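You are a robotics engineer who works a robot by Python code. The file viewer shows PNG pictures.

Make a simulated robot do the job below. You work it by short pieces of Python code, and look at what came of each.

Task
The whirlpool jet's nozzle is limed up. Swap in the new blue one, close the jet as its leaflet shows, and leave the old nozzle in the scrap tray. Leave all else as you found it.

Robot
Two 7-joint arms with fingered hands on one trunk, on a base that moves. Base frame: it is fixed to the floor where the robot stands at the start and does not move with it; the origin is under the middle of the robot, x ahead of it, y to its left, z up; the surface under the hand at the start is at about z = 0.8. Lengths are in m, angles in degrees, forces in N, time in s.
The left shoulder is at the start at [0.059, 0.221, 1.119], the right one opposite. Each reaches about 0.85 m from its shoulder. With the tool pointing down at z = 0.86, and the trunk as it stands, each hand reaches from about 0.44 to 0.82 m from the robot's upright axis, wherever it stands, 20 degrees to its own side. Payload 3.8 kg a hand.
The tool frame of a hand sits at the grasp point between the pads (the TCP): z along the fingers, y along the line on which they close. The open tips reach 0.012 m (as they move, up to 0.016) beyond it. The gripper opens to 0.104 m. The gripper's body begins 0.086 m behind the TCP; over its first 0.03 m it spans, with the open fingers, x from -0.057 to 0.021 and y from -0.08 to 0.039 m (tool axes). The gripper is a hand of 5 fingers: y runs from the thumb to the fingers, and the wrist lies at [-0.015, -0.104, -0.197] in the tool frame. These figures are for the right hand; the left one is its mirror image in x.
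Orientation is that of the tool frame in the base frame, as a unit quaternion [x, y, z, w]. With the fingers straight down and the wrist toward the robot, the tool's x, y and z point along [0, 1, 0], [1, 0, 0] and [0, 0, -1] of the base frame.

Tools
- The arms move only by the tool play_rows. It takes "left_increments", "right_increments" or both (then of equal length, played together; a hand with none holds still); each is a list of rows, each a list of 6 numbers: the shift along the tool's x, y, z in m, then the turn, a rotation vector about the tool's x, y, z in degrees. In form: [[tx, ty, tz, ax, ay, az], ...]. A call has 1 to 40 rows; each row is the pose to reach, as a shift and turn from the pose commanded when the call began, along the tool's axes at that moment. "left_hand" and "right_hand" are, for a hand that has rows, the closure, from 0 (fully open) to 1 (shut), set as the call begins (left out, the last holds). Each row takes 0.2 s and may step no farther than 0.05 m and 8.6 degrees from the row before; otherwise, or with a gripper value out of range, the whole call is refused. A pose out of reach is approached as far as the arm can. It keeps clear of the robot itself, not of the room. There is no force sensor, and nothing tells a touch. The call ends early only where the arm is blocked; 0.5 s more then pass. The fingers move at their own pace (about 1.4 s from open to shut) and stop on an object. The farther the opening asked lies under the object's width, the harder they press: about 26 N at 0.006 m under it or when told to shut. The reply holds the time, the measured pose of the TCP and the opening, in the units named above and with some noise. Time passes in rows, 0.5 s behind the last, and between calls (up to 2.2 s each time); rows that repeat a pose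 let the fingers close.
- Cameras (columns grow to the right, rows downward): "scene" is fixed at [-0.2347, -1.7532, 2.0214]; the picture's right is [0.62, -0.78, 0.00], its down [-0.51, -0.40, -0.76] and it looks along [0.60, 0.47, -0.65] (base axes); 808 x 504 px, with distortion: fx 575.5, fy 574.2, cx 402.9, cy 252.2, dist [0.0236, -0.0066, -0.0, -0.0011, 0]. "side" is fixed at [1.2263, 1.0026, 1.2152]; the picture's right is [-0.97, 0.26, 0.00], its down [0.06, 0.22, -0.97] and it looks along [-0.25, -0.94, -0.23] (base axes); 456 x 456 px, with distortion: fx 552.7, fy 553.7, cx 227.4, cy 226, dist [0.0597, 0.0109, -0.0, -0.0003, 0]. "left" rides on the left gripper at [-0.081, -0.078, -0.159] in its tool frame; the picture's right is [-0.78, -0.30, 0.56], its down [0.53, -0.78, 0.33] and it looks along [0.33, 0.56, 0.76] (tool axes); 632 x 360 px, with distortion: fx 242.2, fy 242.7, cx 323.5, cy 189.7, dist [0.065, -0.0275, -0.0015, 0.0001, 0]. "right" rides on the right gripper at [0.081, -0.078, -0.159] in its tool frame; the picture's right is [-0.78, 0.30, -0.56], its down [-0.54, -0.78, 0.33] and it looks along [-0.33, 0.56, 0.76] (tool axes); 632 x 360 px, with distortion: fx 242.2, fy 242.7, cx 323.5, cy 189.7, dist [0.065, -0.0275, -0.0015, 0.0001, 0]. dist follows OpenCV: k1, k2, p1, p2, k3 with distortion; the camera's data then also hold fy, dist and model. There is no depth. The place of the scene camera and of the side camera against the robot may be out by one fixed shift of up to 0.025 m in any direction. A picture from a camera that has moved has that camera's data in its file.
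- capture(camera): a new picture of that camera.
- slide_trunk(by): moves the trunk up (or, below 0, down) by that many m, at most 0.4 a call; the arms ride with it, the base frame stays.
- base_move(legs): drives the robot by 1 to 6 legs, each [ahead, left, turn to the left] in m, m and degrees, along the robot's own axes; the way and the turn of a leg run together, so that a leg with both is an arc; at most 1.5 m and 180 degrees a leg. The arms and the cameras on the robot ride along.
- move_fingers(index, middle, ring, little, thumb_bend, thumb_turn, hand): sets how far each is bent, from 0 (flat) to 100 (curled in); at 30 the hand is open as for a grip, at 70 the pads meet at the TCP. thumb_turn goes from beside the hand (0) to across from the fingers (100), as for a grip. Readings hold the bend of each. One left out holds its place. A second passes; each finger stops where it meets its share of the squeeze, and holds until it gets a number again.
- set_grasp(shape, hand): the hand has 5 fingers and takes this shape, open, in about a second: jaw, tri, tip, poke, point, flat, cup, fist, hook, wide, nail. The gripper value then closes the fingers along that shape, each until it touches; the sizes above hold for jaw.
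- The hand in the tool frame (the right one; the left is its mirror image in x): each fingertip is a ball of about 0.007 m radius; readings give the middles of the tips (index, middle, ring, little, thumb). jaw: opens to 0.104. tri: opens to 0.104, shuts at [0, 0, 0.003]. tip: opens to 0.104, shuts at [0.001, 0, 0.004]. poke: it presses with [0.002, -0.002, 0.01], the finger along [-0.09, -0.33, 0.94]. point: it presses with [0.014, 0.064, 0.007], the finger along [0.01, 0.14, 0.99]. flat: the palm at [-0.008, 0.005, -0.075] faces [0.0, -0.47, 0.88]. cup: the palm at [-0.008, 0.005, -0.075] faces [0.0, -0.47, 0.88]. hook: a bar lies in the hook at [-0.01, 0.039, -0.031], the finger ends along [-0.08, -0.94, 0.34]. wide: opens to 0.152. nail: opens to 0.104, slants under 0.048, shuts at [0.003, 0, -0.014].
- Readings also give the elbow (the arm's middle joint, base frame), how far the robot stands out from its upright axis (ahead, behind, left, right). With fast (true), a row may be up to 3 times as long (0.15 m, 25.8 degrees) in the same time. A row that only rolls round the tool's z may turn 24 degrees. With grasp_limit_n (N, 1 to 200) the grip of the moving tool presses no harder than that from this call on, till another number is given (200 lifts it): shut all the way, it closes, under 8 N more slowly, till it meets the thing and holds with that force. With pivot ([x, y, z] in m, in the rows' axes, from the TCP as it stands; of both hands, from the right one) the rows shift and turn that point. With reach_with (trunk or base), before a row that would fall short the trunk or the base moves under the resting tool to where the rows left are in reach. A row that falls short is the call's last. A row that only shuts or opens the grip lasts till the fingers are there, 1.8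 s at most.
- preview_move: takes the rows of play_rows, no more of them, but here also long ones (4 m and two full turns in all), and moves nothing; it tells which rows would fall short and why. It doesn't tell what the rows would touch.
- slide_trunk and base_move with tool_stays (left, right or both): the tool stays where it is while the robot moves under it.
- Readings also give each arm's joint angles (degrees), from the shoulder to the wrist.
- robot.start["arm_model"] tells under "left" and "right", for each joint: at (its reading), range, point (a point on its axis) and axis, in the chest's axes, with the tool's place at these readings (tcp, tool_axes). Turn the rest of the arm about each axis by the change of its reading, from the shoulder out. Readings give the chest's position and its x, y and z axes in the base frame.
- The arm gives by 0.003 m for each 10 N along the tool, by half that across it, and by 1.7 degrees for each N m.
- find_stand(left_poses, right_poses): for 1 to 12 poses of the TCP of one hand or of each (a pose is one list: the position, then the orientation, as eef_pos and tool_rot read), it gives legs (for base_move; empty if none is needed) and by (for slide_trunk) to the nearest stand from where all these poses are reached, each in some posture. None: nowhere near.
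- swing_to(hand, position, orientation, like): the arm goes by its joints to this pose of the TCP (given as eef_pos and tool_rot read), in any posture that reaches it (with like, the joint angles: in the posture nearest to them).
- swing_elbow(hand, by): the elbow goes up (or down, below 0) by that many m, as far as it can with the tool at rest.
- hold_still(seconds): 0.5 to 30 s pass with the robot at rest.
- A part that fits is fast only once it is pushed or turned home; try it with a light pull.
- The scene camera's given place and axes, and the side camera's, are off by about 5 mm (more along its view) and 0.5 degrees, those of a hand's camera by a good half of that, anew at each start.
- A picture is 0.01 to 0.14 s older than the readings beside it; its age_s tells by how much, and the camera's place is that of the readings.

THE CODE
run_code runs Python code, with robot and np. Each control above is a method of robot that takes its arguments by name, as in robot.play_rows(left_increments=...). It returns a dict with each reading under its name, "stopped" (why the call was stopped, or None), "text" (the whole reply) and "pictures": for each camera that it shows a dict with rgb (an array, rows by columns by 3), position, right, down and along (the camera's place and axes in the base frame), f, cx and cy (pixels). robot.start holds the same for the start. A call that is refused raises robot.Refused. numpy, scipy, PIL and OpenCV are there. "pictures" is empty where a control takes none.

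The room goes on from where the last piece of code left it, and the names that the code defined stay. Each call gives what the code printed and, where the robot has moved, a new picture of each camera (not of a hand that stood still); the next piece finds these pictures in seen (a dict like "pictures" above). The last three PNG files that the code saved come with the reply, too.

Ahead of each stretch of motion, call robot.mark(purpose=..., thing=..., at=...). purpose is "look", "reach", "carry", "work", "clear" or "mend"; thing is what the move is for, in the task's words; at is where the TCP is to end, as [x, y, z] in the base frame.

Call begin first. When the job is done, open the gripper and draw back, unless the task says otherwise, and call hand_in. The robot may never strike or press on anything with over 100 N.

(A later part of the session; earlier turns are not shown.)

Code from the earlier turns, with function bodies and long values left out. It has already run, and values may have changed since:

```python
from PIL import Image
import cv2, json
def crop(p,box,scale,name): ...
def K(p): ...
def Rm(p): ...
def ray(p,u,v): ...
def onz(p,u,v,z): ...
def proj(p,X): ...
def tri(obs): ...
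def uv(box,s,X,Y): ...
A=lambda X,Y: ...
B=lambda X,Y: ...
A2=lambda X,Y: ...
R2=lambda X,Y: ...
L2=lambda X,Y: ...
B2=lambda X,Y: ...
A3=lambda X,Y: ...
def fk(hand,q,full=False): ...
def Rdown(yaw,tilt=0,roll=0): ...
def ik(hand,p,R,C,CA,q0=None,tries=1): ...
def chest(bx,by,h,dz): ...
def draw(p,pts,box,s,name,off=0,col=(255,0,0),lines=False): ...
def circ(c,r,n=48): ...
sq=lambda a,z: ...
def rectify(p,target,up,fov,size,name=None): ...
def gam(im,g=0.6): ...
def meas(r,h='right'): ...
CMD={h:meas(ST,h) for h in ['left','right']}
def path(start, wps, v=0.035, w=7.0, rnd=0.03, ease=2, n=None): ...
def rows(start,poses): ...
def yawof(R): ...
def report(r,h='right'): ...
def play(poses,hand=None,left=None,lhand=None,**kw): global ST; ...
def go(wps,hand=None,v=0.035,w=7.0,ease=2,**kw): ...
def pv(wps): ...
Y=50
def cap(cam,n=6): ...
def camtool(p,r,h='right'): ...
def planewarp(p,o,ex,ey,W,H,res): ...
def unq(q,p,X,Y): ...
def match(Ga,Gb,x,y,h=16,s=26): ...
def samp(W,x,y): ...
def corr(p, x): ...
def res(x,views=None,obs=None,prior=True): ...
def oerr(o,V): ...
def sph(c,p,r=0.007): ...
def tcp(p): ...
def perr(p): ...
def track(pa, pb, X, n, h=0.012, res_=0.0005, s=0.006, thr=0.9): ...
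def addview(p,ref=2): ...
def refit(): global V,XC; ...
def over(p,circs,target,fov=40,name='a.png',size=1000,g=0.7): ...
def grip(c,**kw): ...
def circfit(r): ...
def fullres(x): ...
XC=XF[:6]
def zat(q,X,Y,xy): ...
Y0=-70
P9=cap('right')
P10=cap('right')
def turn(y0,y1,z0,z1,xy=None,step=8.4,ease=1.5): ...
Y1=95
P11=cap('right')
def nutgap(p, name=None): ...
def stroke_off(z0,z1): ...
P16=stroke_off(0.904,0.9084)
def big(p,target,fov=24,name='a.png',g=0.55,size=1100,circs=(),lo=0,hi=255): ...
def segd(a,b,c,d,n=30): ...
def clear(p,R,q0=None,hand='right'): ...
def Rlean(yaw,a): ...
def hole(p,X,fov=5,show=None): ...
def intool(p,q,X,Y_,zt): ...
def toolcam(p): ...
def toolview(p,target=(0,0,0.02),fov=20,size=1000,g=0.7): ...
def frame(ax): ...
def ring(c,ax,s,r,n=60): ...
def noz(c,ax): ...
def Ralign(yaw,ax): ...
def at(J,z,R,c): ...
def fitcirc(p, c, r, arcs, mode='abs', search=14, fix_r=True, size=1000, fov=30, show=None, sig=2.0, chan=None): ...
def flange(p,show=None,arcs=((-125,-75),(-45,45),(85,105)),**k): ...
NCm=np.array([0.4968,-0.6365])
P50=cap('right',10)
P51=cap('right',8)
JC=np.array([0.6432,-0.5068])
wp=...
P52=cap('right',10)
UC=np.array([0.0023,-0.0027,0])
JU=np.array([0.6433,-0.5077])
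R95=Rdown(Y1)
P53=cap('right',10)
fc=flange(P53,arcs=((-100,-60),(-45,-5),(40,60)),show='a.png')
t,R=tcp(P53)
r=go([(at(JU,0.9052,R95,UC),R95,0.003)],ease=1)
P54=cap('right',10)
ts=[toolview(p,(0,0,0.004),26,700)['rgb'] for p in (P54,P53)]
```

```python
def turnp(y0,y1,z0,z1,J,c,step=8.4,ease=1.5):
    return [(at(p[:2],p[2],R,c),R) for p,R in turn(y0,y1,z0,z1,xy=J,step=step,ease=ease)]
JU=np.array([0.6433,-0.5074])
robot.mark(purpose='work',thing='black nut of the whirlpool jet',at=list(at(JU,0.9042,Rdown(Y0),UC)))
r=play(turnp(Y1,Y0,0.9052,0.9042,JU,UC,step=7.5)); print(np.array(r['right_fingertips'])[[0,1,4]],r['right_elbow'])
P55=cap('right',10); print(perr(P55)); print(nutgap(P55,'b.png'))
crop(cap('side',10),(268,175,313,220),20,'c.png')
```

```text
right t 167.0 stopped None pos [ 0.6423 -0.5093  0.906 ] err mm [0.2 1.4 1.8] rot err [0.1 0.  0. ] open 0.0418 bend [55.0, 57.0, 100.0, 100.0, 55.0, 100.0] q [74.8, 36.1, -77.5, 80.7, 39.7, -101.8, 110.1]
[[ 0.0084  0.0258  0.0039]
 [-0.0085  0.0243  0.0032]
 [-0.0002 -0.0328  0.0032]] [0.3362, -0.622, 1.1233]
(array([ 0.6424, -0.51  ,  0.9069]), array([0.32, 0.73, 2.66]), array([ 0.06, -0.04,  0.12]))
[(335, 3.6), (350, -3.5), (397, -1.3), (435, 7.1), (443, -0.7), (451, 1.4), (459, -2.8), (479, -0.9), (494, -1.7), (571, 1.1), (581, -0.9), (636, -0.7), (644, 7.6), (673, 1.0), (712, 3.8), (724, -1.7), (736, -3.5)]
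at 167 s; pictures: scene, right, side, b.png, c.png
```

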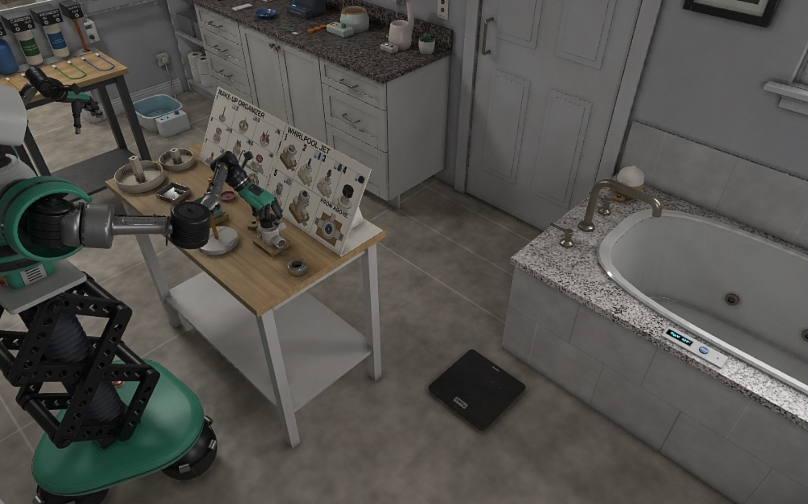

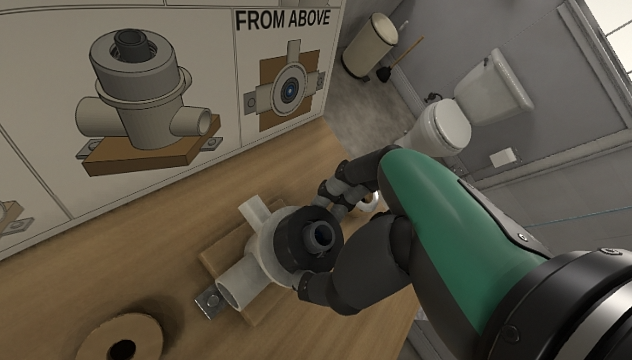

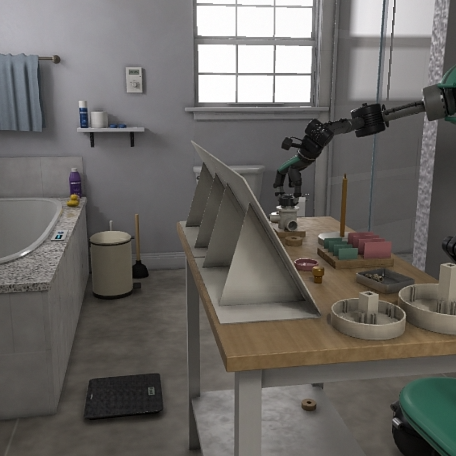

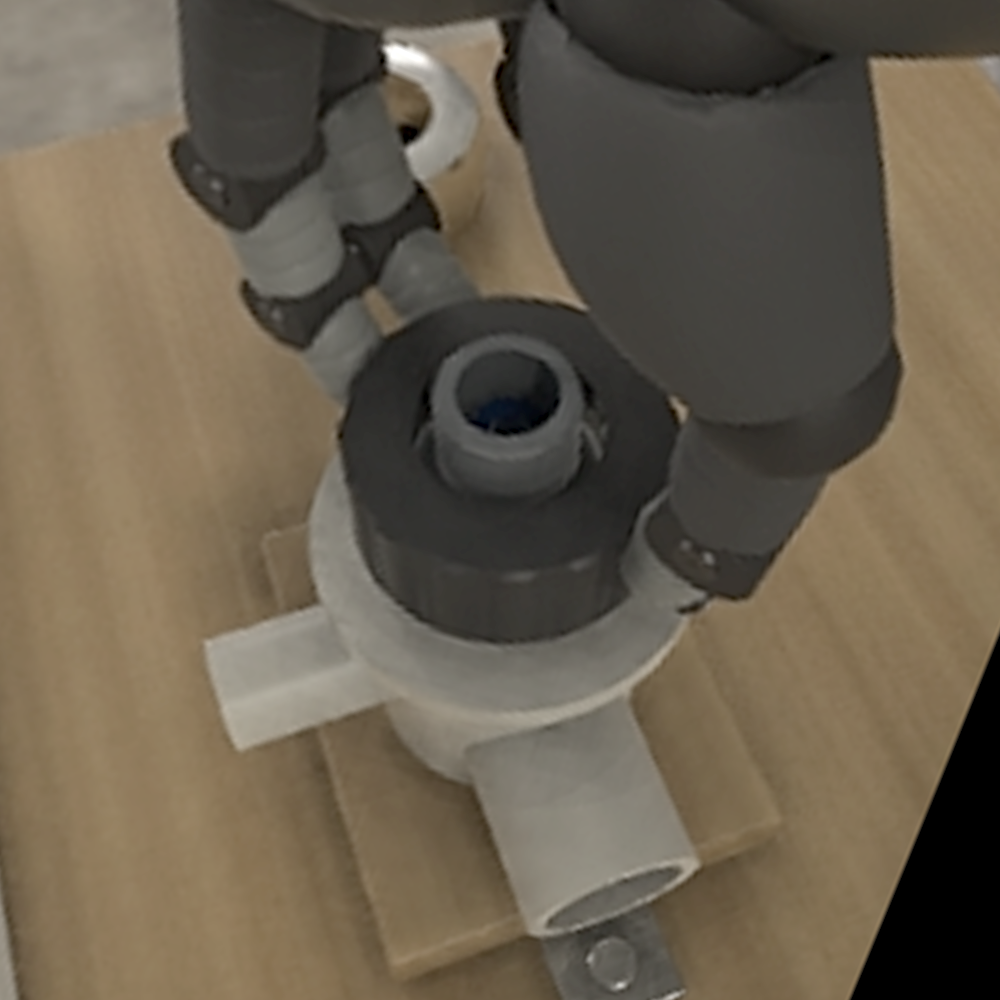

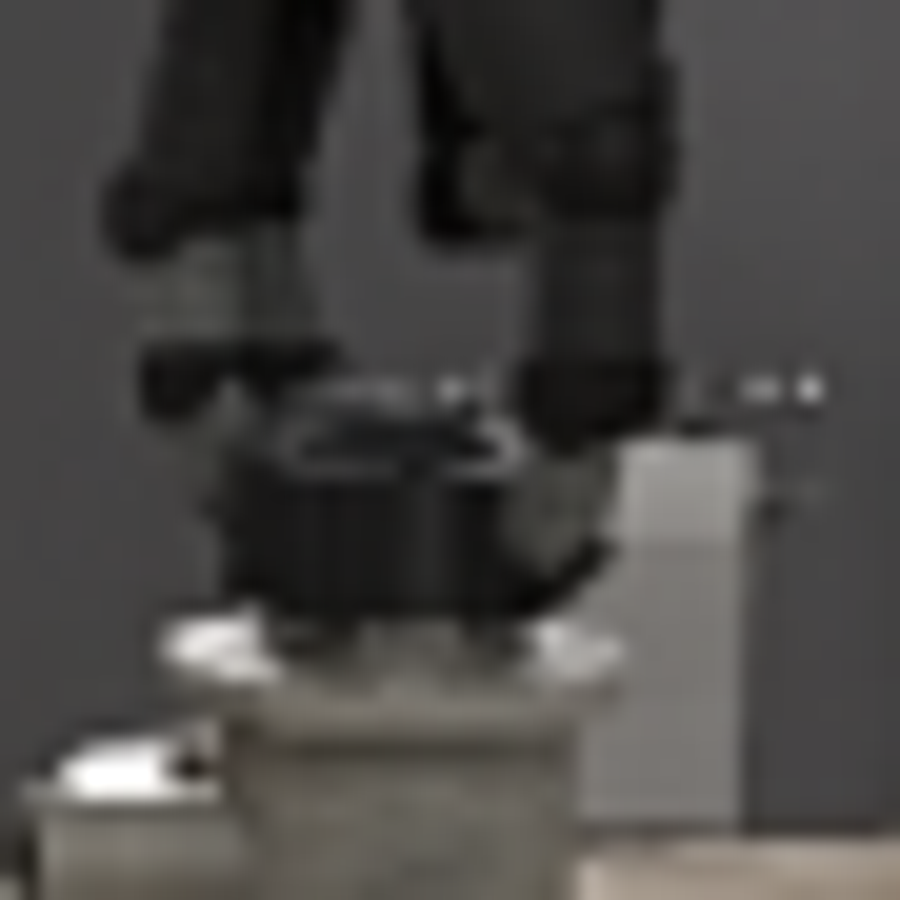

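```python
JC=np.array([0.6432,-0.5070])
def stroke_on(z0,z1,yend=None,limit=200):
    yend=Y0 if yend is None else yend
    robot.mark(purpose='work',thing='black nut of the whirlpool jet',at=[*JC,z1])
    grip(0.3)
    p0,R0=CMD['right']; ps=turn(yawof(R0),Y1,p0[2],z0,step=14)
    d=p0[:2]-JC
    if np.linalg.norm(d)>1e-5: ps=[(p+np.r_[d,0]*(1-(i+1)/len(ps)),R) for i,(p,R) in enumerate(ps)]; play(turn(yawof(R0),Y1,p0[2],z0,step=8.4) if False else ps) if False else play([(p,R) for p,R in ps]) if max_ok(ps) else play(turn(yawof(R0),Y1,p0[2],z0,step=8.4))
    else: play(ps)
    r=grip(1.0,grasp_limit_n=limit); print(circfit(r))
    p=cap('right'); print(perr(p)); print(nutgap(p)[-7:])
    r=play(turn(Y1,yend,z0,z1)); print(circfit(r))
    p=cap('right'); print(perr(p)); print(nutgap(p,'b.png')[-7:])
    crop(cap('side'),(268,175,313,220),20,'c.png'); return p
def stroke_on(z0,z1,yend=None,limit=200):
    yend=Y0 if yend is None else yend
    robot.mark(purpose='work',thing='black nut of the whirlpool jet',at=[*JC,z1])
    grip(0.3)
    p0,R0=CMD['right']; ps=turn(yawof(R0),Y1,p0[2],z0,step=14); d=p0[:2]-JC
    ps=[(p+np.r_[d,0]*(1-(i+1)/len(ps)),R) for i,(p,R) in enumerate(ps)]
    try: play(ps)
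    except robot.Refused as e:
        print('refused',e); play(turn(yawof(R0),Y1,p0[2],z0,step=8.4))
    r=grip(1.0,grasp_limit_n=limit); print(circfit(r))
    p=cap('right'); print(perr(p)); print(nutgap(p)[-7:])
    r=play(turn(Y1,yend,z0,z1)); print(circfit(r))
    p=cap('right'); print(perr(p)); print(nutgap(p,'b.png')[-7:])
    crop(cap('side'),(268,175,313,220),20,'c.png'); return p
P56=stroke_on(0.9050,0.9032)
P57=stroke_on(0.9037,0.9019)
```

```text
right t 168.7 stopped None pos [ 0.6426 -0.5109  0.9046] err mm [ 0.5 -0.2  0.4] rot err [0.1 0.  0. ] open 0.0722 bend [42.0, 42.0, 95.0, 97.0, 42.0, 99.0] q [74.7, 36.0, -77.6, 80.5, 39.6, -101.7, 110.1]
[[ 0.0088  0.043   0.004 ]
 [-0.0092  0.0433  0.0034]
 [ 0.     -0.0453  0.0024]]
right t 172.1 stopped None pos [ 0.6436 -0.5057  0.905 ] err mm [0.4 1.3 0. ] rot err [-0.   0.1  0.3] open 0.0724 bend [42.0, 42.0, 95.0, 96.0, 42.0, 99.0] q [77.6, 34.9, -71.8, 42.8, 111.6, -85.5, -91.9]
right t 174.0 stopped None pos [ 0.6436 -0.5055  0.9046] err mm [ 0.4  1.5 -0.4] rot err [-0.   0.1  0.2] open 0.0409 bend [53.0, 53.0, 98.0, 100.0, 55.0, 100.0] q [77.6, 34.9, -71.8, 42.8, 111.6, -85.4, -91.8]
[[ 0.0088  0.0292  0.0038]
 [-0.0099  0.0289  0.0042]
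 [-0.0001 -0.029   0.0028]]
(array([-0.0001,  0.0008]), np.float64(0.02977995866805735))
(array([ 0.6436, -0.5071,  0.9053]), array([ 0.38, -0.09,  0.31]), array([-0.04,  0.18, -0.01]))
[(559, 2.7), (567, -0.9), (634, 5.2), (667, 0.9), (702, 7.1), (716, -1.6), (741, -1.8)]
right t 178.8 stopped None pos [ 0.6444 -0.5062  0.9023] err mm [ 1.2  0.8 -0.9] rot err [ 0.1  0.1 -0.2] open 0.0388 bend [54.0, 54.0, 100.0, 100.0, 56.0, 100.0] q [75.4, 35.1, -78.7, 79.6, 40.4, -101.5, 110.8]
(array([-0.0001, -0.0002]), np.float64(0.029666592276786568))
(array([ 0.6449, -0.5067,  0.904 ]), array([1.73, 0.26, 0.75]), array([ 0.02,  0.1 , -0.21]))
[(577, -2.0), (644, 6.9), (673, 0.8), (709, 4.4), (724, -2.0), (737, -3.1), (756, 0.7)]
right t 180.5 stopped None pos [ 0.6445 -0.5062  0.9028] err mm [ 1.3  0.8 -0.4] rot err [ 0.2  0.2 -0.1] open 0.0723 bend [42.0, 42.0, 96.0, 97.0, 42.0, 99.0] q [75.3, 35.3, -78.7, 79.8, 40.4, -101.4, 110.8]
[[ 0.0089  0.0438  0.004 ]
 [-0.0083  0.0436  0.0034]
 [ 0.0001 -0.0437  0.003 ]]
right t 183.8 stopped None pos [ 0.6432 -0.5068  0.9036] err mm [ 0.   0.2 -0.1] rot err [0. 0. 0.] open 0.0724 bend [42.0, 42.0, 95.0, 96.0, 42.0, 99.0] q [77.8, 35.2, -72.5, 43.2, 112.2, -85.2, -91.8]
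right t 185.7 stopped None pos [ 0.6433 -0.5065  0.9032] err mm [ 0.1  0.5 -0.5] rot err [-0.1  0.1 -0.1] open 0.0416 bend [53.0, 53.0, 98.0, 99.0, 55.0, 100.0] q [77.8, 35.3, -72.5, 43.3, 112.2, -85.0, -91.6]
[[ 0.0102  0.0285  0.0035]
 [-0.0094  0.0285  0.0044]
 [ 0.0003 -0.0295  0.0029]]
(array([0.0004, 0.0003]), np.float64(0.02982801245571956))
(array([ 0.6434, -0.5086,  0.9046]), array([ 0.2 , -1.63,  0.88]), array([-0.11,  0.12, -0.12]))
[(509, 0.9), (569, 1.9), (645, 5.3), (675, 0.9), (709, 6.5), (724, -1.7), (753, -1.3)]
right t 190.4 stopped None pos [ 0.6436 -0.5074  0.9028] err mm [ 0.4 -0.4  0.9] rot err [ 0.   0.  -0.1] open 0.0388 bend [54.0, 54.0, 100.0, 100.0, 55.0, 100.0] q [77.5, 35.5, -82.0, 79.8, 42.5, -100.3, 112.2]
(array([ 0.0013, -0.0006]), np.float64(0.02986193451938952))
(array([ 0.6441, -0.5059,  0.9023]), array([0.86, 1.13, 0.36]), array([-0.16, -0.03, -0.06]))
[(655, 6.6), (671, 0.8), (677, 0.8), (717, 4.7), (731, -2.0), (746, -3.6), (762, 0.7)]
at 190 s; pictures: scene, right, side, b.png, c.png
```

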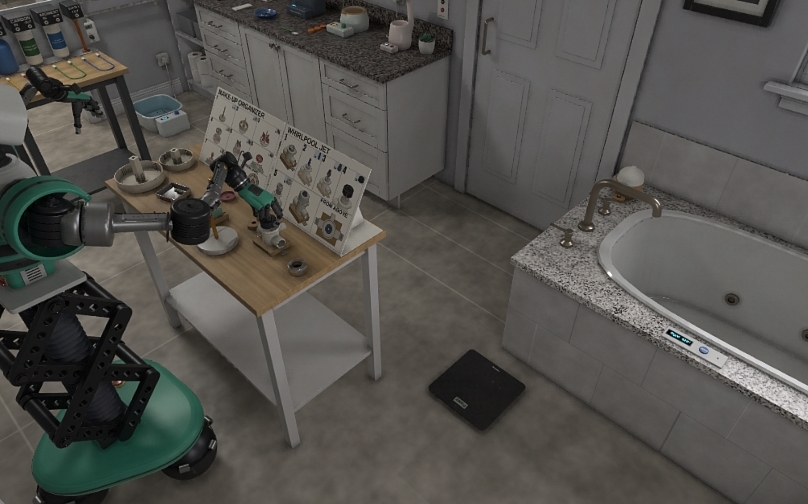

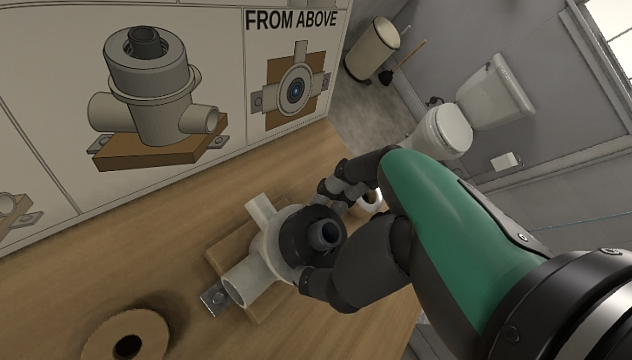

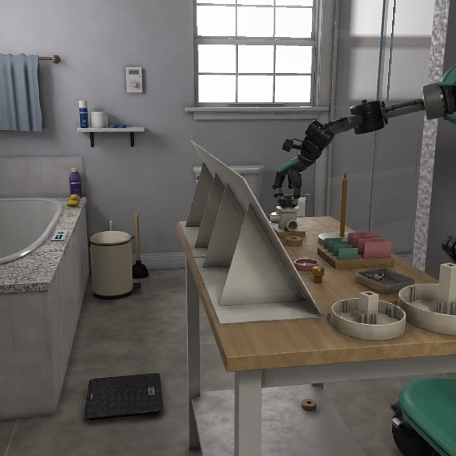

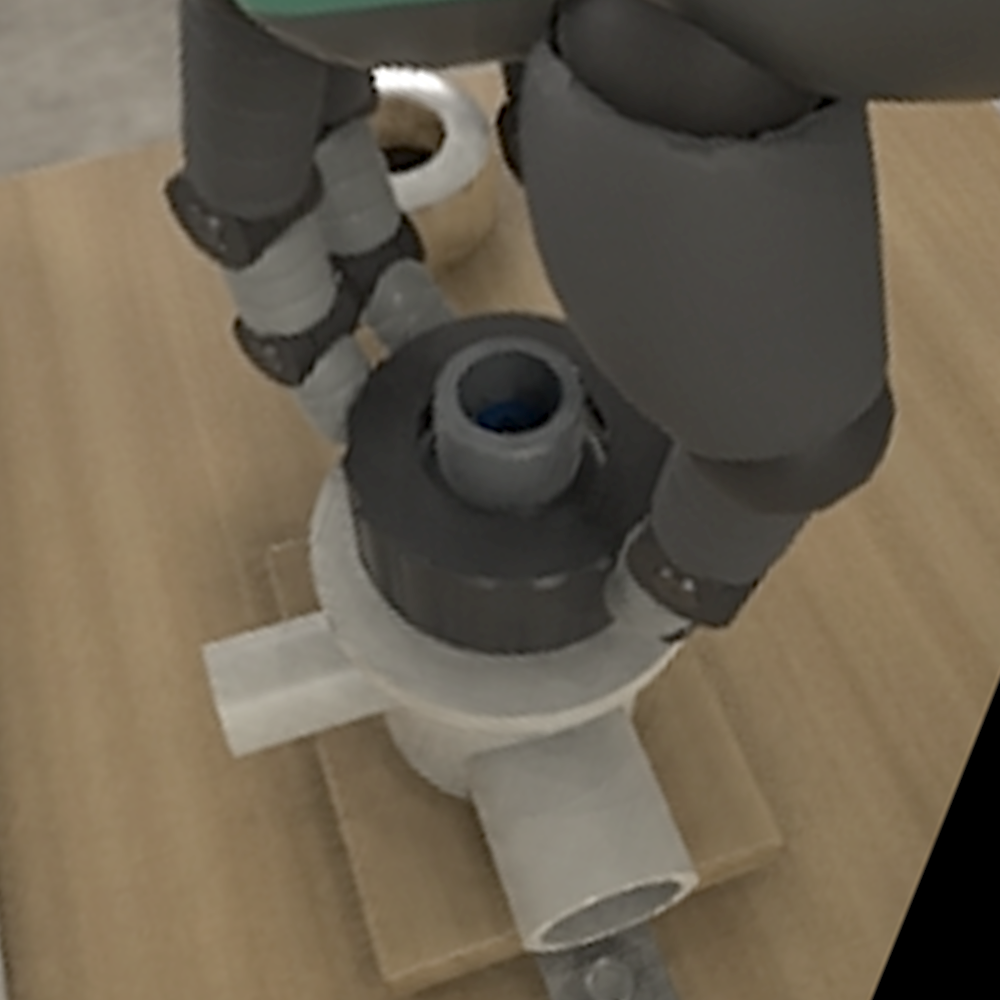

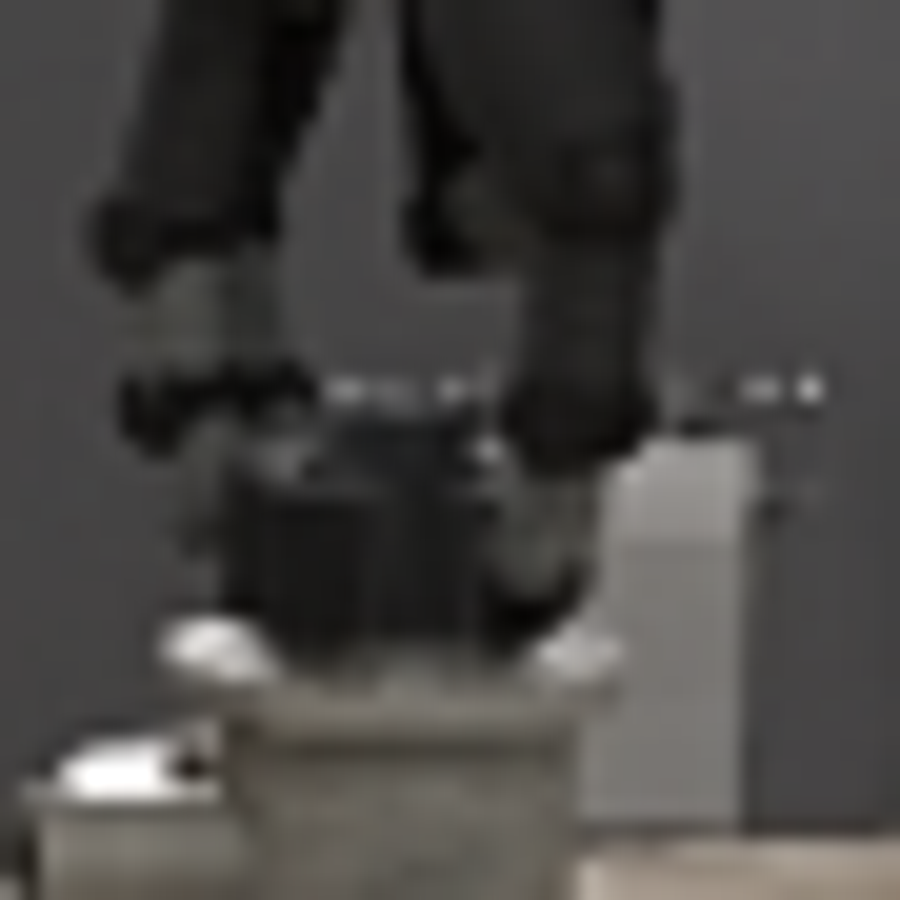

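```python
P58=stroke_on(0.9024,0.9006)
P59=stroke_on(0.9010,0.8993)
```

```text
right t 192.0 stopped None pos [ 0.6445 -0.5069  0.9031] err mm [1.3 0.1 1.2] rot err [-0.2  0.2  0. ] open 0.073 bend [42.0, 42.0, 96.0, 97.0, 42.0, 99.0] q [77.5, 35.5, -82.1, 79.6, 42.5, -100.3, 111.9]
[[ 0.0091  0.0429  0.0041]
 [-0.008   0.0443  0.0036]
 [-0.0009 -0.0451  0.0033]]
right t 195.3 stopped None pos [ 0.6451 -0.5057  0.9024] err mm [1.9 1.3 0. ] rot err [ 0.1 -0.1 -0.1] open 0.073 bend [42.0, 42.0, 95.0, 96.0, 42.0, 99.0] q [78.3, 35.6, -74.5, 43.6, 114.0, -84.0, -92.0]
right t 197.2 stopped None pos [ 0.645  -0.5055  0.9023] err mm [ 1.8  1.5 -0.1] rot err [ 0.  -0.1 -0.2] open 0.0412 bend [54.0, 53.0, 98.0, 100.0, 55.0, 100.0] q [78.3, 35.7, -74.5, 43.7, 114.0, -83.9, -91.9]
[[ 0.0092  0.0282  0.0038]
 [-0.0093  0.0284  0.004 ]
 [-0.0003 -0.0299  0.0028]]
(array([-0.0004, -0.0001]), np.float64(0.029835992928059295))
(array([ 0.6431, -0.5061,  0.9038]), array([-0.13,  0.86,  1.41]), array([ 0.18, -0.03, -0.29]))
[(566, 1.8), (634, -0.8), (642, 4.9), (672, 0.8), (703, 7.3), (718, -2.0), (746, -2.1)]
right t 201.9 stopped None pos [ 0.6447 -0.507   0.9018] err mm [1.5 0.  1.2] rot err [-0.2  0.1 -0.2] open 0.0381 bend [54.0, 54.0, 100.0, 100.0, 55.0, 100.0] q [78.6, 35.6, -83.7, 79.8, 43.6, -100.0, 112.8]
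(array([ 0.0007, -0.0007]), np.float64(0.029798009206873324))
(array([ 0.645 , -0.5067,  0.9028]), array([1.76, 0.26, 2.15]), array([-0.33,  0.09, -0.16]))
[(578, 1.1), (655, 6.5), (671, 1.0), (712, 4.7), (727, -1.8), (741, -3.2), (760, 0.7)]
right t 203.6 stopped None pos [ 0.6439 -0.5077  0.9004] err mm [ 0.7 -0.7 -0.2] rot err [-0.3  0.2  0.1] open 0.0735 bend [42.0, 42.0, 95.0, 97.0, 42.0, 99.0] q [78.6, 35.7, -83.8, 79.8, 43.6, -99.8, 112.6]
[[ 0.0088  0.0433  0.0032]
 [-0.0089  0.0433  0.0038]
 [-0.0008 -0.0458  0.003 ]]
right t 206.9 stopped None pos [ 0.6432 -0.5073  0.9009] err mm [ 0.  -0.3 -0.1] rot err [0.2 0.2 0. ] open 0.0735 bend [42.0, 42.0, 95.0, 96.0, 42.0, 99.0] q [78.9, 34.9, -75.9, 42.1, 115.1, -84.4, -92.8]
right t 208.8 stopped None pos [ 0.6435 -0.5069  0.9008] err mm [ 0.3  0.1 -0.2] rot err [ 0.2  0.4 -0.1] open 0.0406 bend [53.0, 53.0, 98.0, 100.0, 55.0, 100.0] q [78.9, 34.9, -76.0, 42.1, 115.1, -84.3, -92.6]
[[ 0.0088  0.0292  0.0037]
 [-0.0092  0.0294  0.0039]
 [ 0.0002 -0.0308  0.0035]]
(array([-0.0005, -0.0001]), np.float64(0.03072904408013522))
(array([ 0.6442, -0.5074,  0.9023]), array([ 1.02, -0.41,  1.31]), array([ 0.11,  0.36, -0.03]))
[(572, 2.6), (582, -1.0), (638, -0.8), (647, 6.0), (704, 6.6), (720, -1.9), (746, -1.3)]
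right t 213.7 stopped None pos [ 0.6445 -0.5065  0.8991] err mm [ 1.3  0.5 -0.2] rot err [ 0.1 -0.1 -0.3] open 0.0389 bend [54.0, 54.0, 100.0, 100.0, 58.0, 100.0] q [78.8, 35.5, -84.3, 79.5, 44.0, -99.3, 113.3]
(array([-0.0005, -0.001 ]), np.float64(0.030166782240427605))
(array([ 0.6455, -0.5066,  0.9008]), array([2.34, 0.44, 1.5 ]), array([-0.13, -0.27, -0.45]))
[(651, -1.1), (659, 7.2), (682, 0.7), (714, 5.9), (730, -4.0), (744, -1.7), (760, 1.0)]
at 214 s; pictures: scene, side, b.png, c.png
```

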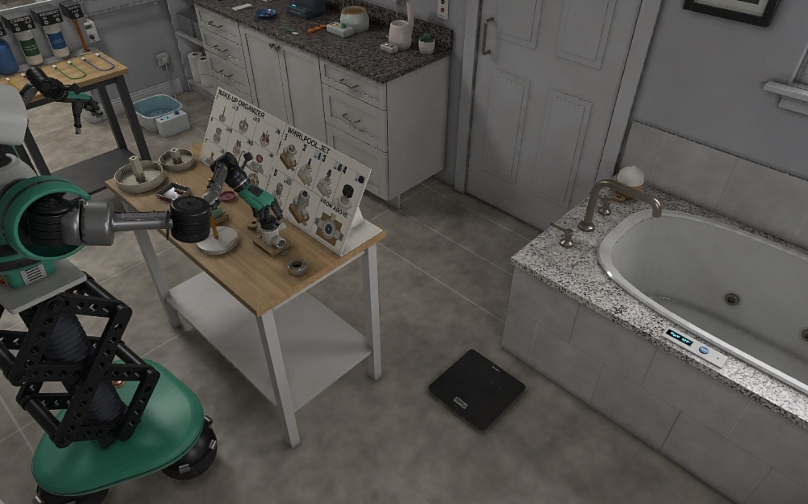

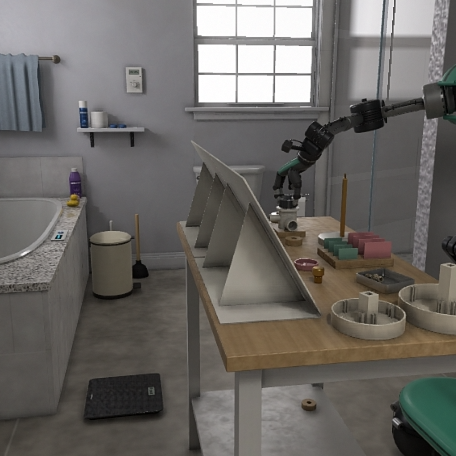

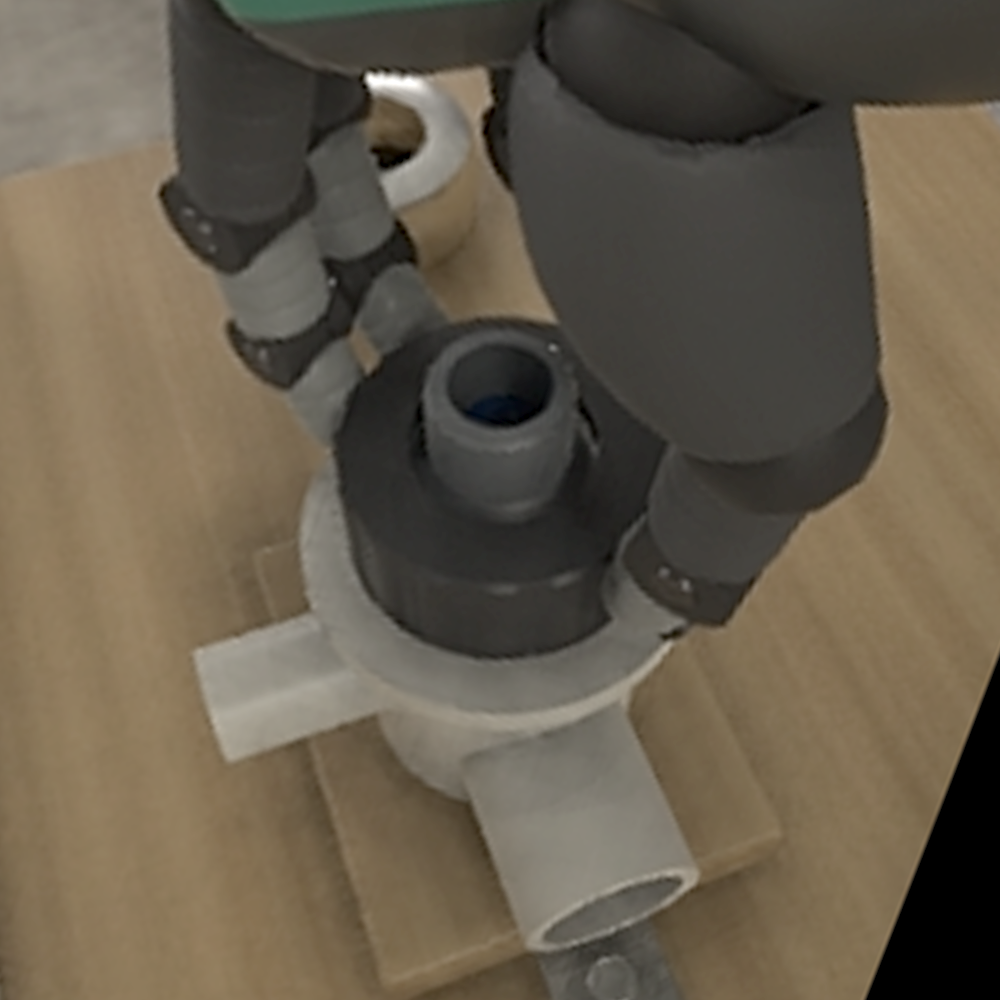

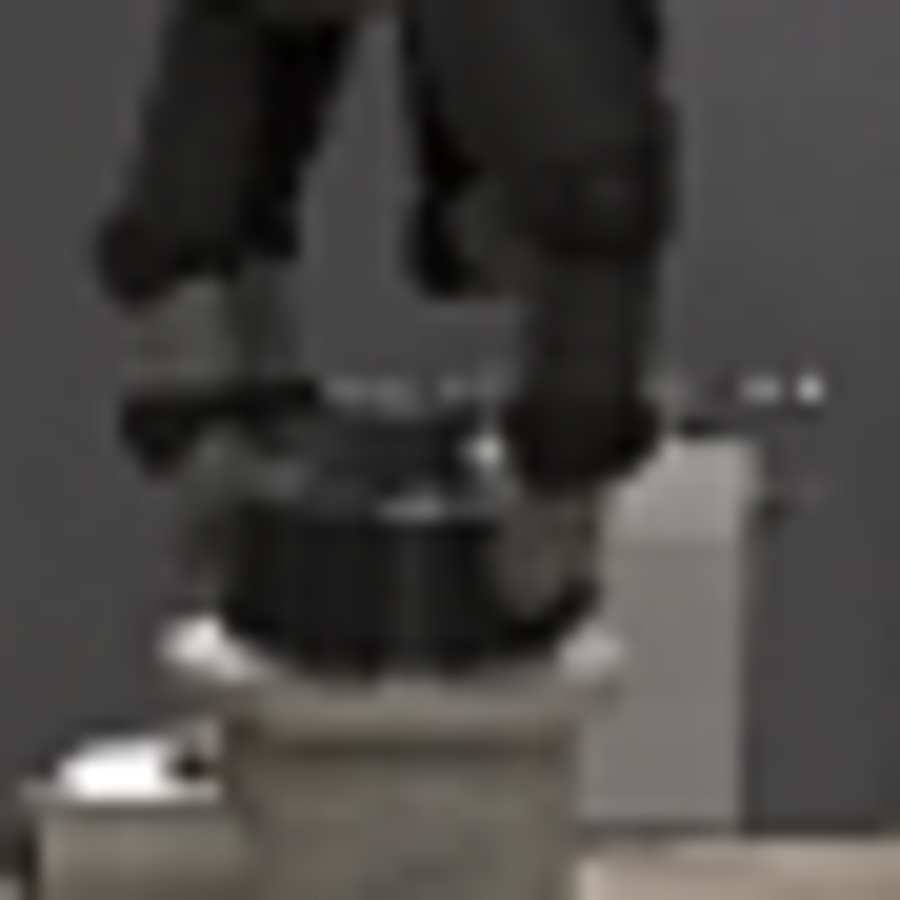

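```python
robot.mark(purpose='work',thing='black nut of the whirlpool jet',at=[*JC,0.8985])
grip(0.3)
play(turn(Y0,65,0.8993,0.8996,step=14))
r=grip(1.0); print(circfit(r))
P60=cap('right',8); print(perr(P60)); print(nutgap(P60)[-7:])
r=play(turn(65,-15,0.8996,0.8987)); print(np.array(r['right_fingertips'])[[0,1,4]])
P61=cap('right',8); print(perr(P61)); print(nutgap(P61)[-7:])
def ribs(ps,name='b.png'):
    ims=[]
    for p in ps:
        q=toolview(p,(0.016,-0.016,0.004),16,700,g=1); im=np.clip(q['rgb'][200:500].astype(float)*3.2,0,255).astype(np.uint8); ims.append(im)
    Image.fromarray(np.vstack(ims)).save(name)
ribs([P60,P61])
```

```text
right t 215.4 stopped None pos [ 0.6448 -0.5062  0.8979] err mm [ 1.6  0.8 -1.4] rot err [ 0.2  0.  -0.3] open 0.0714 bend [42.0, 42.0, 96.0, 97.0, 43.0, 99.0] q [78.7, 35.6, -84.3, 79.4, 44.2, -99.1, 113.1]
[[ 0.0087  0.0429  0.0042]
 [-0.0088  0.0439  0.0041]
 [-0.0003 -0.0452  0.0023]]
right t 218.3 stopped None pos [ 0.6449 -0.508   0.8998] err mm [ 1.7 -1.   0.2] rot err [ 0.3  0.2 -0.3] open 0.0714 bend [42.0, 42.0, 95.0, 96.0, 43.0, 99.0] q [76.4, 50.3, -78.8, 68.3, 111.4, -59.7, -57.6]
right t 219.8 stopped None pos [ 0.6453 -0.5079  0.8998] err mm [ 2.1 -0.9  0.2] rot err [ 0.2  0.1 -0.4] open 0.0445 bend [52.0, 53.0, 97.0, 97.0, 53.0, 100.0] q [76.5, 50.3, -78.8, 68.4, 111.3, -59.6, -57.4]
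[[ 0.0091  0.0297  0.0044]
 [-0.0087  0.0302  0.0039]
 [ 0.0005 -0.0292  0.0028]]
(array([-0.0006,  0.001 ]), np.float64(0.0302606588358817))
(array([ 0.6442, -0.5063,  0.9008]), array([0.98, 0.72, 1.24]), array([ 0.33,  0.04, -0.35]))
[(441, -0.8), (512, 2.0), (642, -1.0), (650, 6.1), (670, 2.2), (719, -1.0), (769, -0.9)]
right t 222.6 stopped None pos [ 0.6449 -0.5051  0.8993] err mm [1.7 1.9 0.6] rot err [ 0.2 -0.1  0.4] open 0.0385 bend [54.0, 53.0, 100.0, 100.0, 58.0, 100.0] q [81.5, 54.4, -90.4, 96.5, 46.1, -62.6, 69.4]
[[ 0.011   0.0283  0.0037]
 [-0.0089  0.0289  0.004 ]
 [-0.0024 -0.0303  0.0034]]
(array([ 0.6428, -0.5055,  0.9003]), array([-0.37,  1.54,  1.58]), array([0.12, 0.01, 0.36]))
[(587, 0.9), (654, -0.8), (663, 7.8), (715, 5.7), (731, -2.6), (752, -2.2), (761, -1.1)]
at 223 s; pictures: scene, right, side, b.png
```

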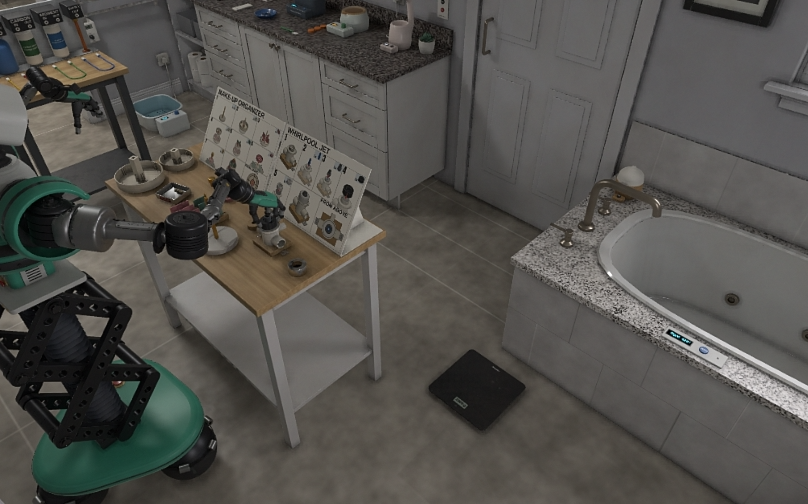

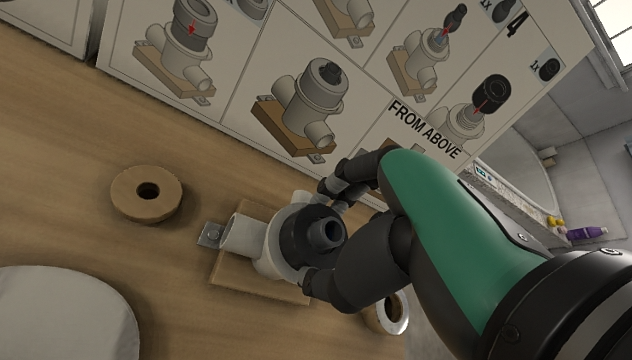

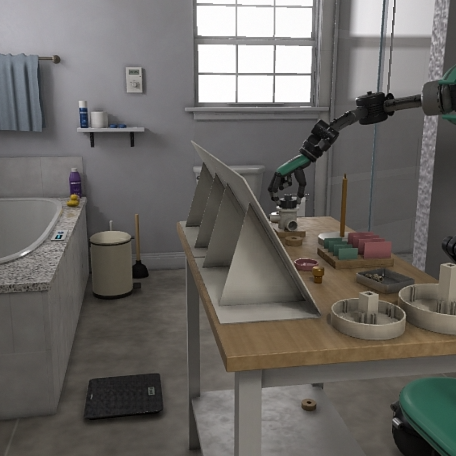

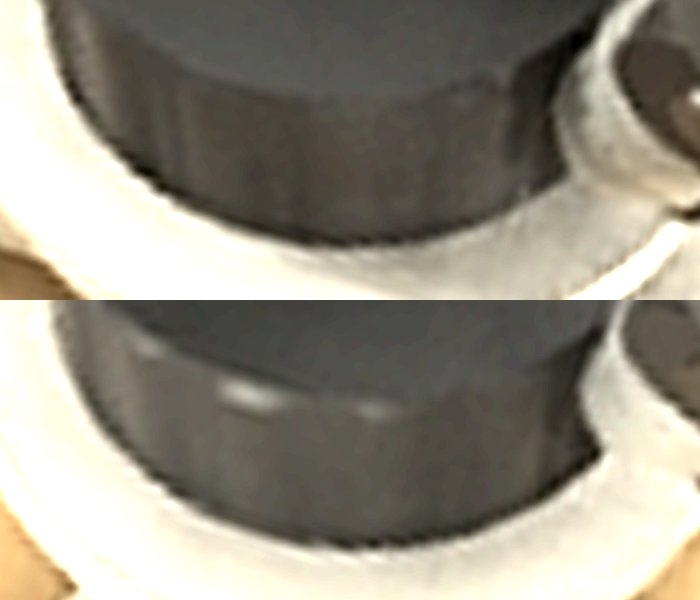

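```python
r=play(turn(-15,-30,0.8987,0.8986,step=5,ease=1)); print(np.array(r['right_fingertips'])[[0,1,4]])
P62=cap('right',8); print(perr(P62)); print(nutgap(P62,'a.png')[-7:])
ribs([P61,P62])
```

```text
right t 223.9 stopped None pos [ 0.6449 -0.5046  0.8992] err mm [1.7 2.4 0.6] rot err [0.1 0.1 0.8] open 0.0374 bend [54.0, 53.0, 100.0, 100.0, 58.0, 100.0] q [81.9, 50.2, -90.8, 94.9, 43.5, -72.8, 83.9]
[[ 0.0108  0.0282  0.0044]
 [-0.0089  0.0289  0.004 ]
 [-0.0051 -0.0293  0.0031]]
(array([ 0.6441, -0.5054,  0.8997]), array([0.85, 1.6 , 1.13]), array([ 0.17, -0.11,  0.85]))
[(521, -2.0), (584, 0.9), (652, -0.9), (661, 8.4), (713, 5.7), (729, -4.5), (743, -2.2)]
at 224 s; pictures: scene, right, side, a.png, b.png
```

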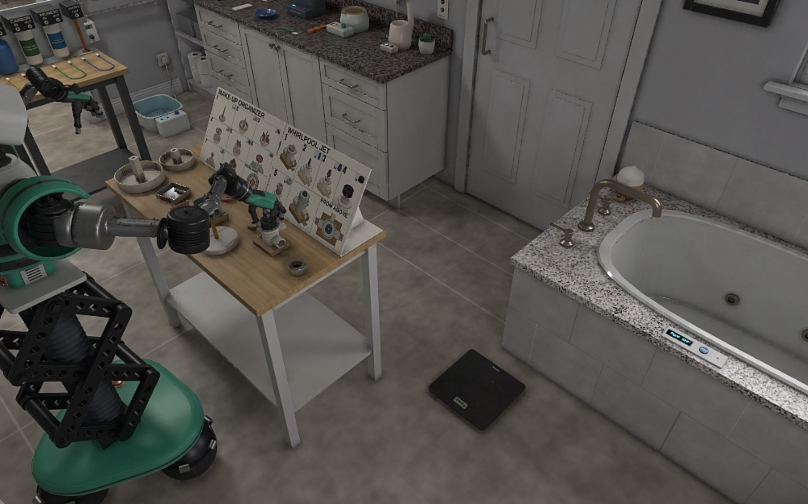

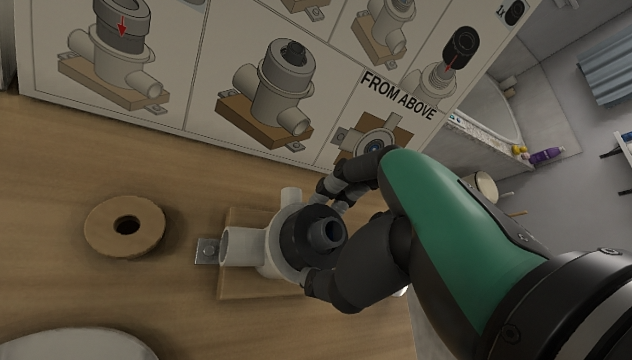

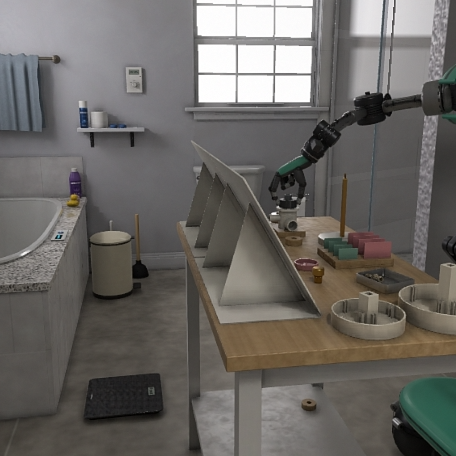

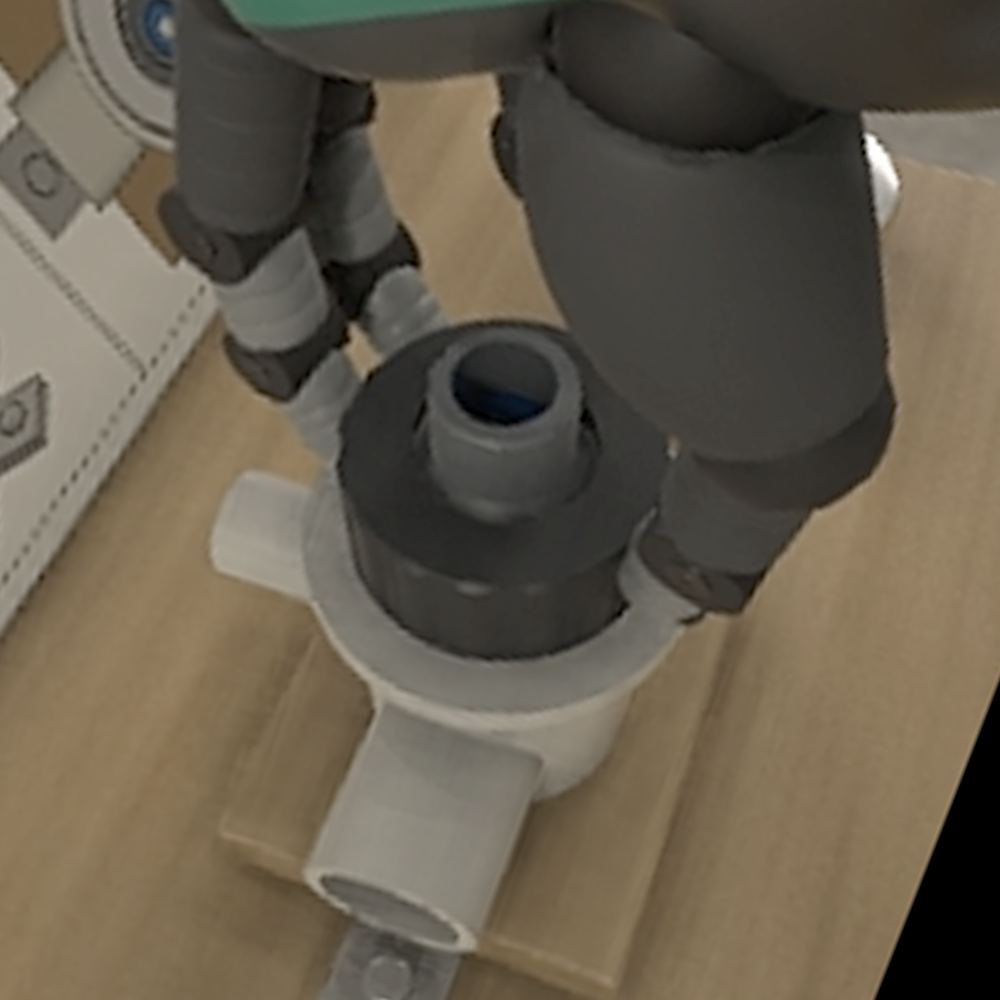

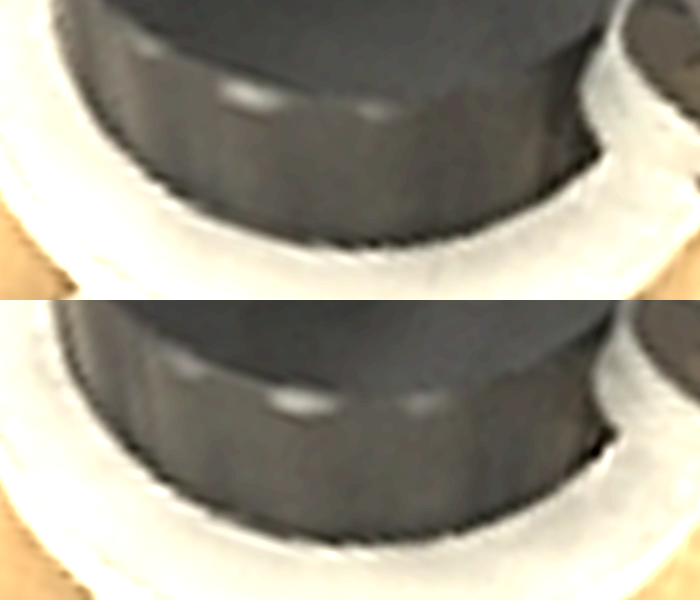

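```python
def unwrap(p):
    fc=flange(p,arcs=((-100,-70),(-40,-15),(15,40)))[0]
    pc=corr(p,XC); n=pc['position'][:2]-fc[:2]; a0=np.degrees(np.arctan2(n[1],n[0]))
    A_=np.arange(40,260,0.2); Z=np.linspace(0.908,0.882,110); aa,zz=np.meshgrid(np.radians(A_),Z)
    X=np.stack([fc[0]+0.0255*np.cos(aa),fc[1]+0.0255*np.sin(aa),zz],-1).reshape(-1,3); u=proj(pc,X).reshape(*aa.shape,2).astype(np.float32)
    im=cv2.remap(p['rgb'],u[...,0],u[...,1],cv2.INTER_CUBIC).astype(float); im[:,np.abs((A_-a0+180)%360-180)>75]=0
    im=np.clip(im*3.6,0,255).astype(np.uint8)
    for k in range(0,1100,50): im[-8:,k]=(0,255,0)
    return im
Image.fromarray(np.vstack([unwrap(p) for p in (P9,P10,P59,P60,P61,P62)])).save('b.png')
```

```text
at 224 s; pictures: b.png
```

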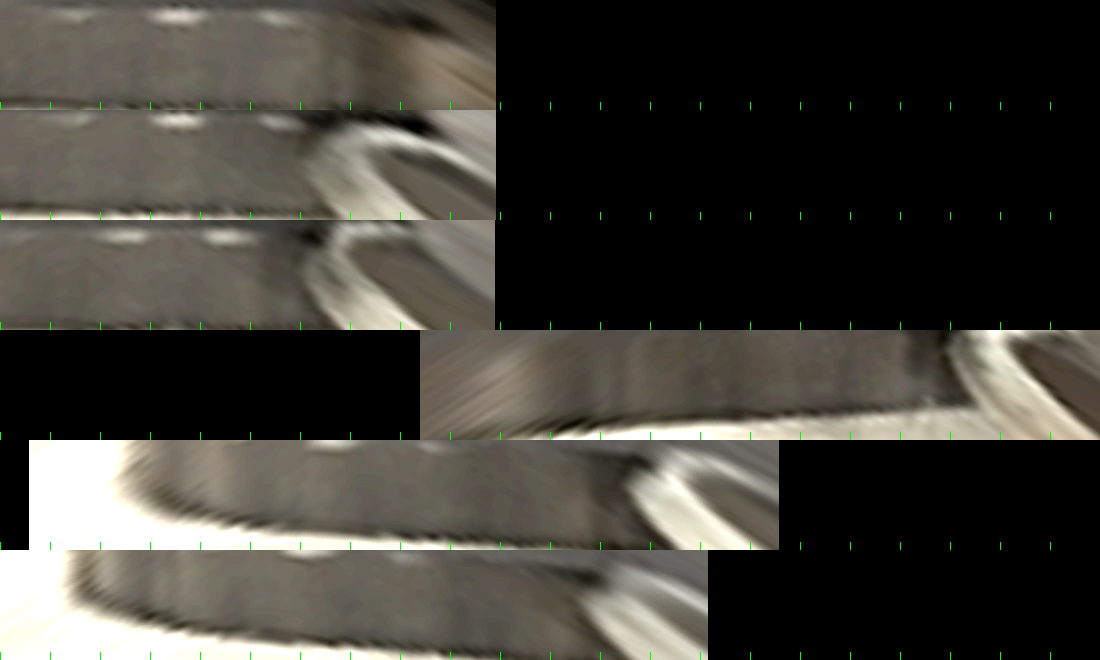

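```python
r=play(turn(-30,-42,0.8986,0.8986,step=5,ease=1)); print(np.array(r['right_fingertips'])[[0,1,4]])
P63=cap('right',8); print(perr(P63)); print(nutgap(P63,'a.png')[-7:])
def unwrap(p,fc=(0.6448,-0.507)):
    pc=corr(p,XC); n=pc['position'][:2]-np.array(fc); a0=np.degrees(np.arctan2(n[1],n[0]))
    A_=np.arange(40,200,0.15); Z=np.linspace(0.912,0.880,140); aa,zz=np.meshgrid(np.radians(A_),Z)
    X=np.stack([fc[0]+0.0255*np.cos(aa),fc[1]+0.0255*np.sin(aa),zz],-1).reshape(-1,3); u=proj(pc,X).reshape(*aa.shape,2).astype(np.float32)
    im=cv2.remap(p['rgb'],u[...,0],u[...,1],cv2.INTER_CUBIC).astype(float); im[:,np.abs((A_-a0+180)%360-180)>75]=0
    im=np.clip(im*3.2,0,255).astype(np.uint8)
    for k in np.arange(0,1060,10/0.15): im[::4,int(k)]=(0,255,0)
    return im
def nutc(p): return fitcirc(p,[0.6448,-0.507,0.8835],0.0255,((-70,35),),mode='+',search=14)[0][:2]
Image.fromarray(np.vstack([unwrap(p,nutc(p)) for p in (P10,P61,P62,P63)])).save('b.png')
print([nutc(p) for p in (P10,P61,P62,P63)])
```

```text
right t 225.0 stopped None pos [ 0.6451 -0.5035  0.8985] err mm [ 1.9  3.5 -0.1] rot err [-0.1 -0.   1.8] open 0.0367 bend [54.0, 53.0, 100.0, 100.0, 58.0, 100.0] q [81.3, 46.0, -89.7, 91.8, 42.7, -80.8, 92.9]
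[[ 0.0121  0.0269  0.0034]
 [-0.0089  0.0301  0.0039]
 [-0.0036 -0.0302  0.0033]]
(array([ 0.6451, -0.5044,  0.9002]), array([1.92, 2.62, 1.62]), array([-0.16, -0.09,  1.78]))
[(589, -2.4), (645, -0.9), (655, 5.4), (673, 1.0), (708, 5.6), (723, -4.6), (733, -3.3)]
[array([ 0.6431, -0.5054]), array([ 0.6422, -0.5065]), array([ 0.6432, -0.5063]), array([ 0.6426, -0.5072])]
at 225 s; pictures: scene, right, side, a.png, b.png
```

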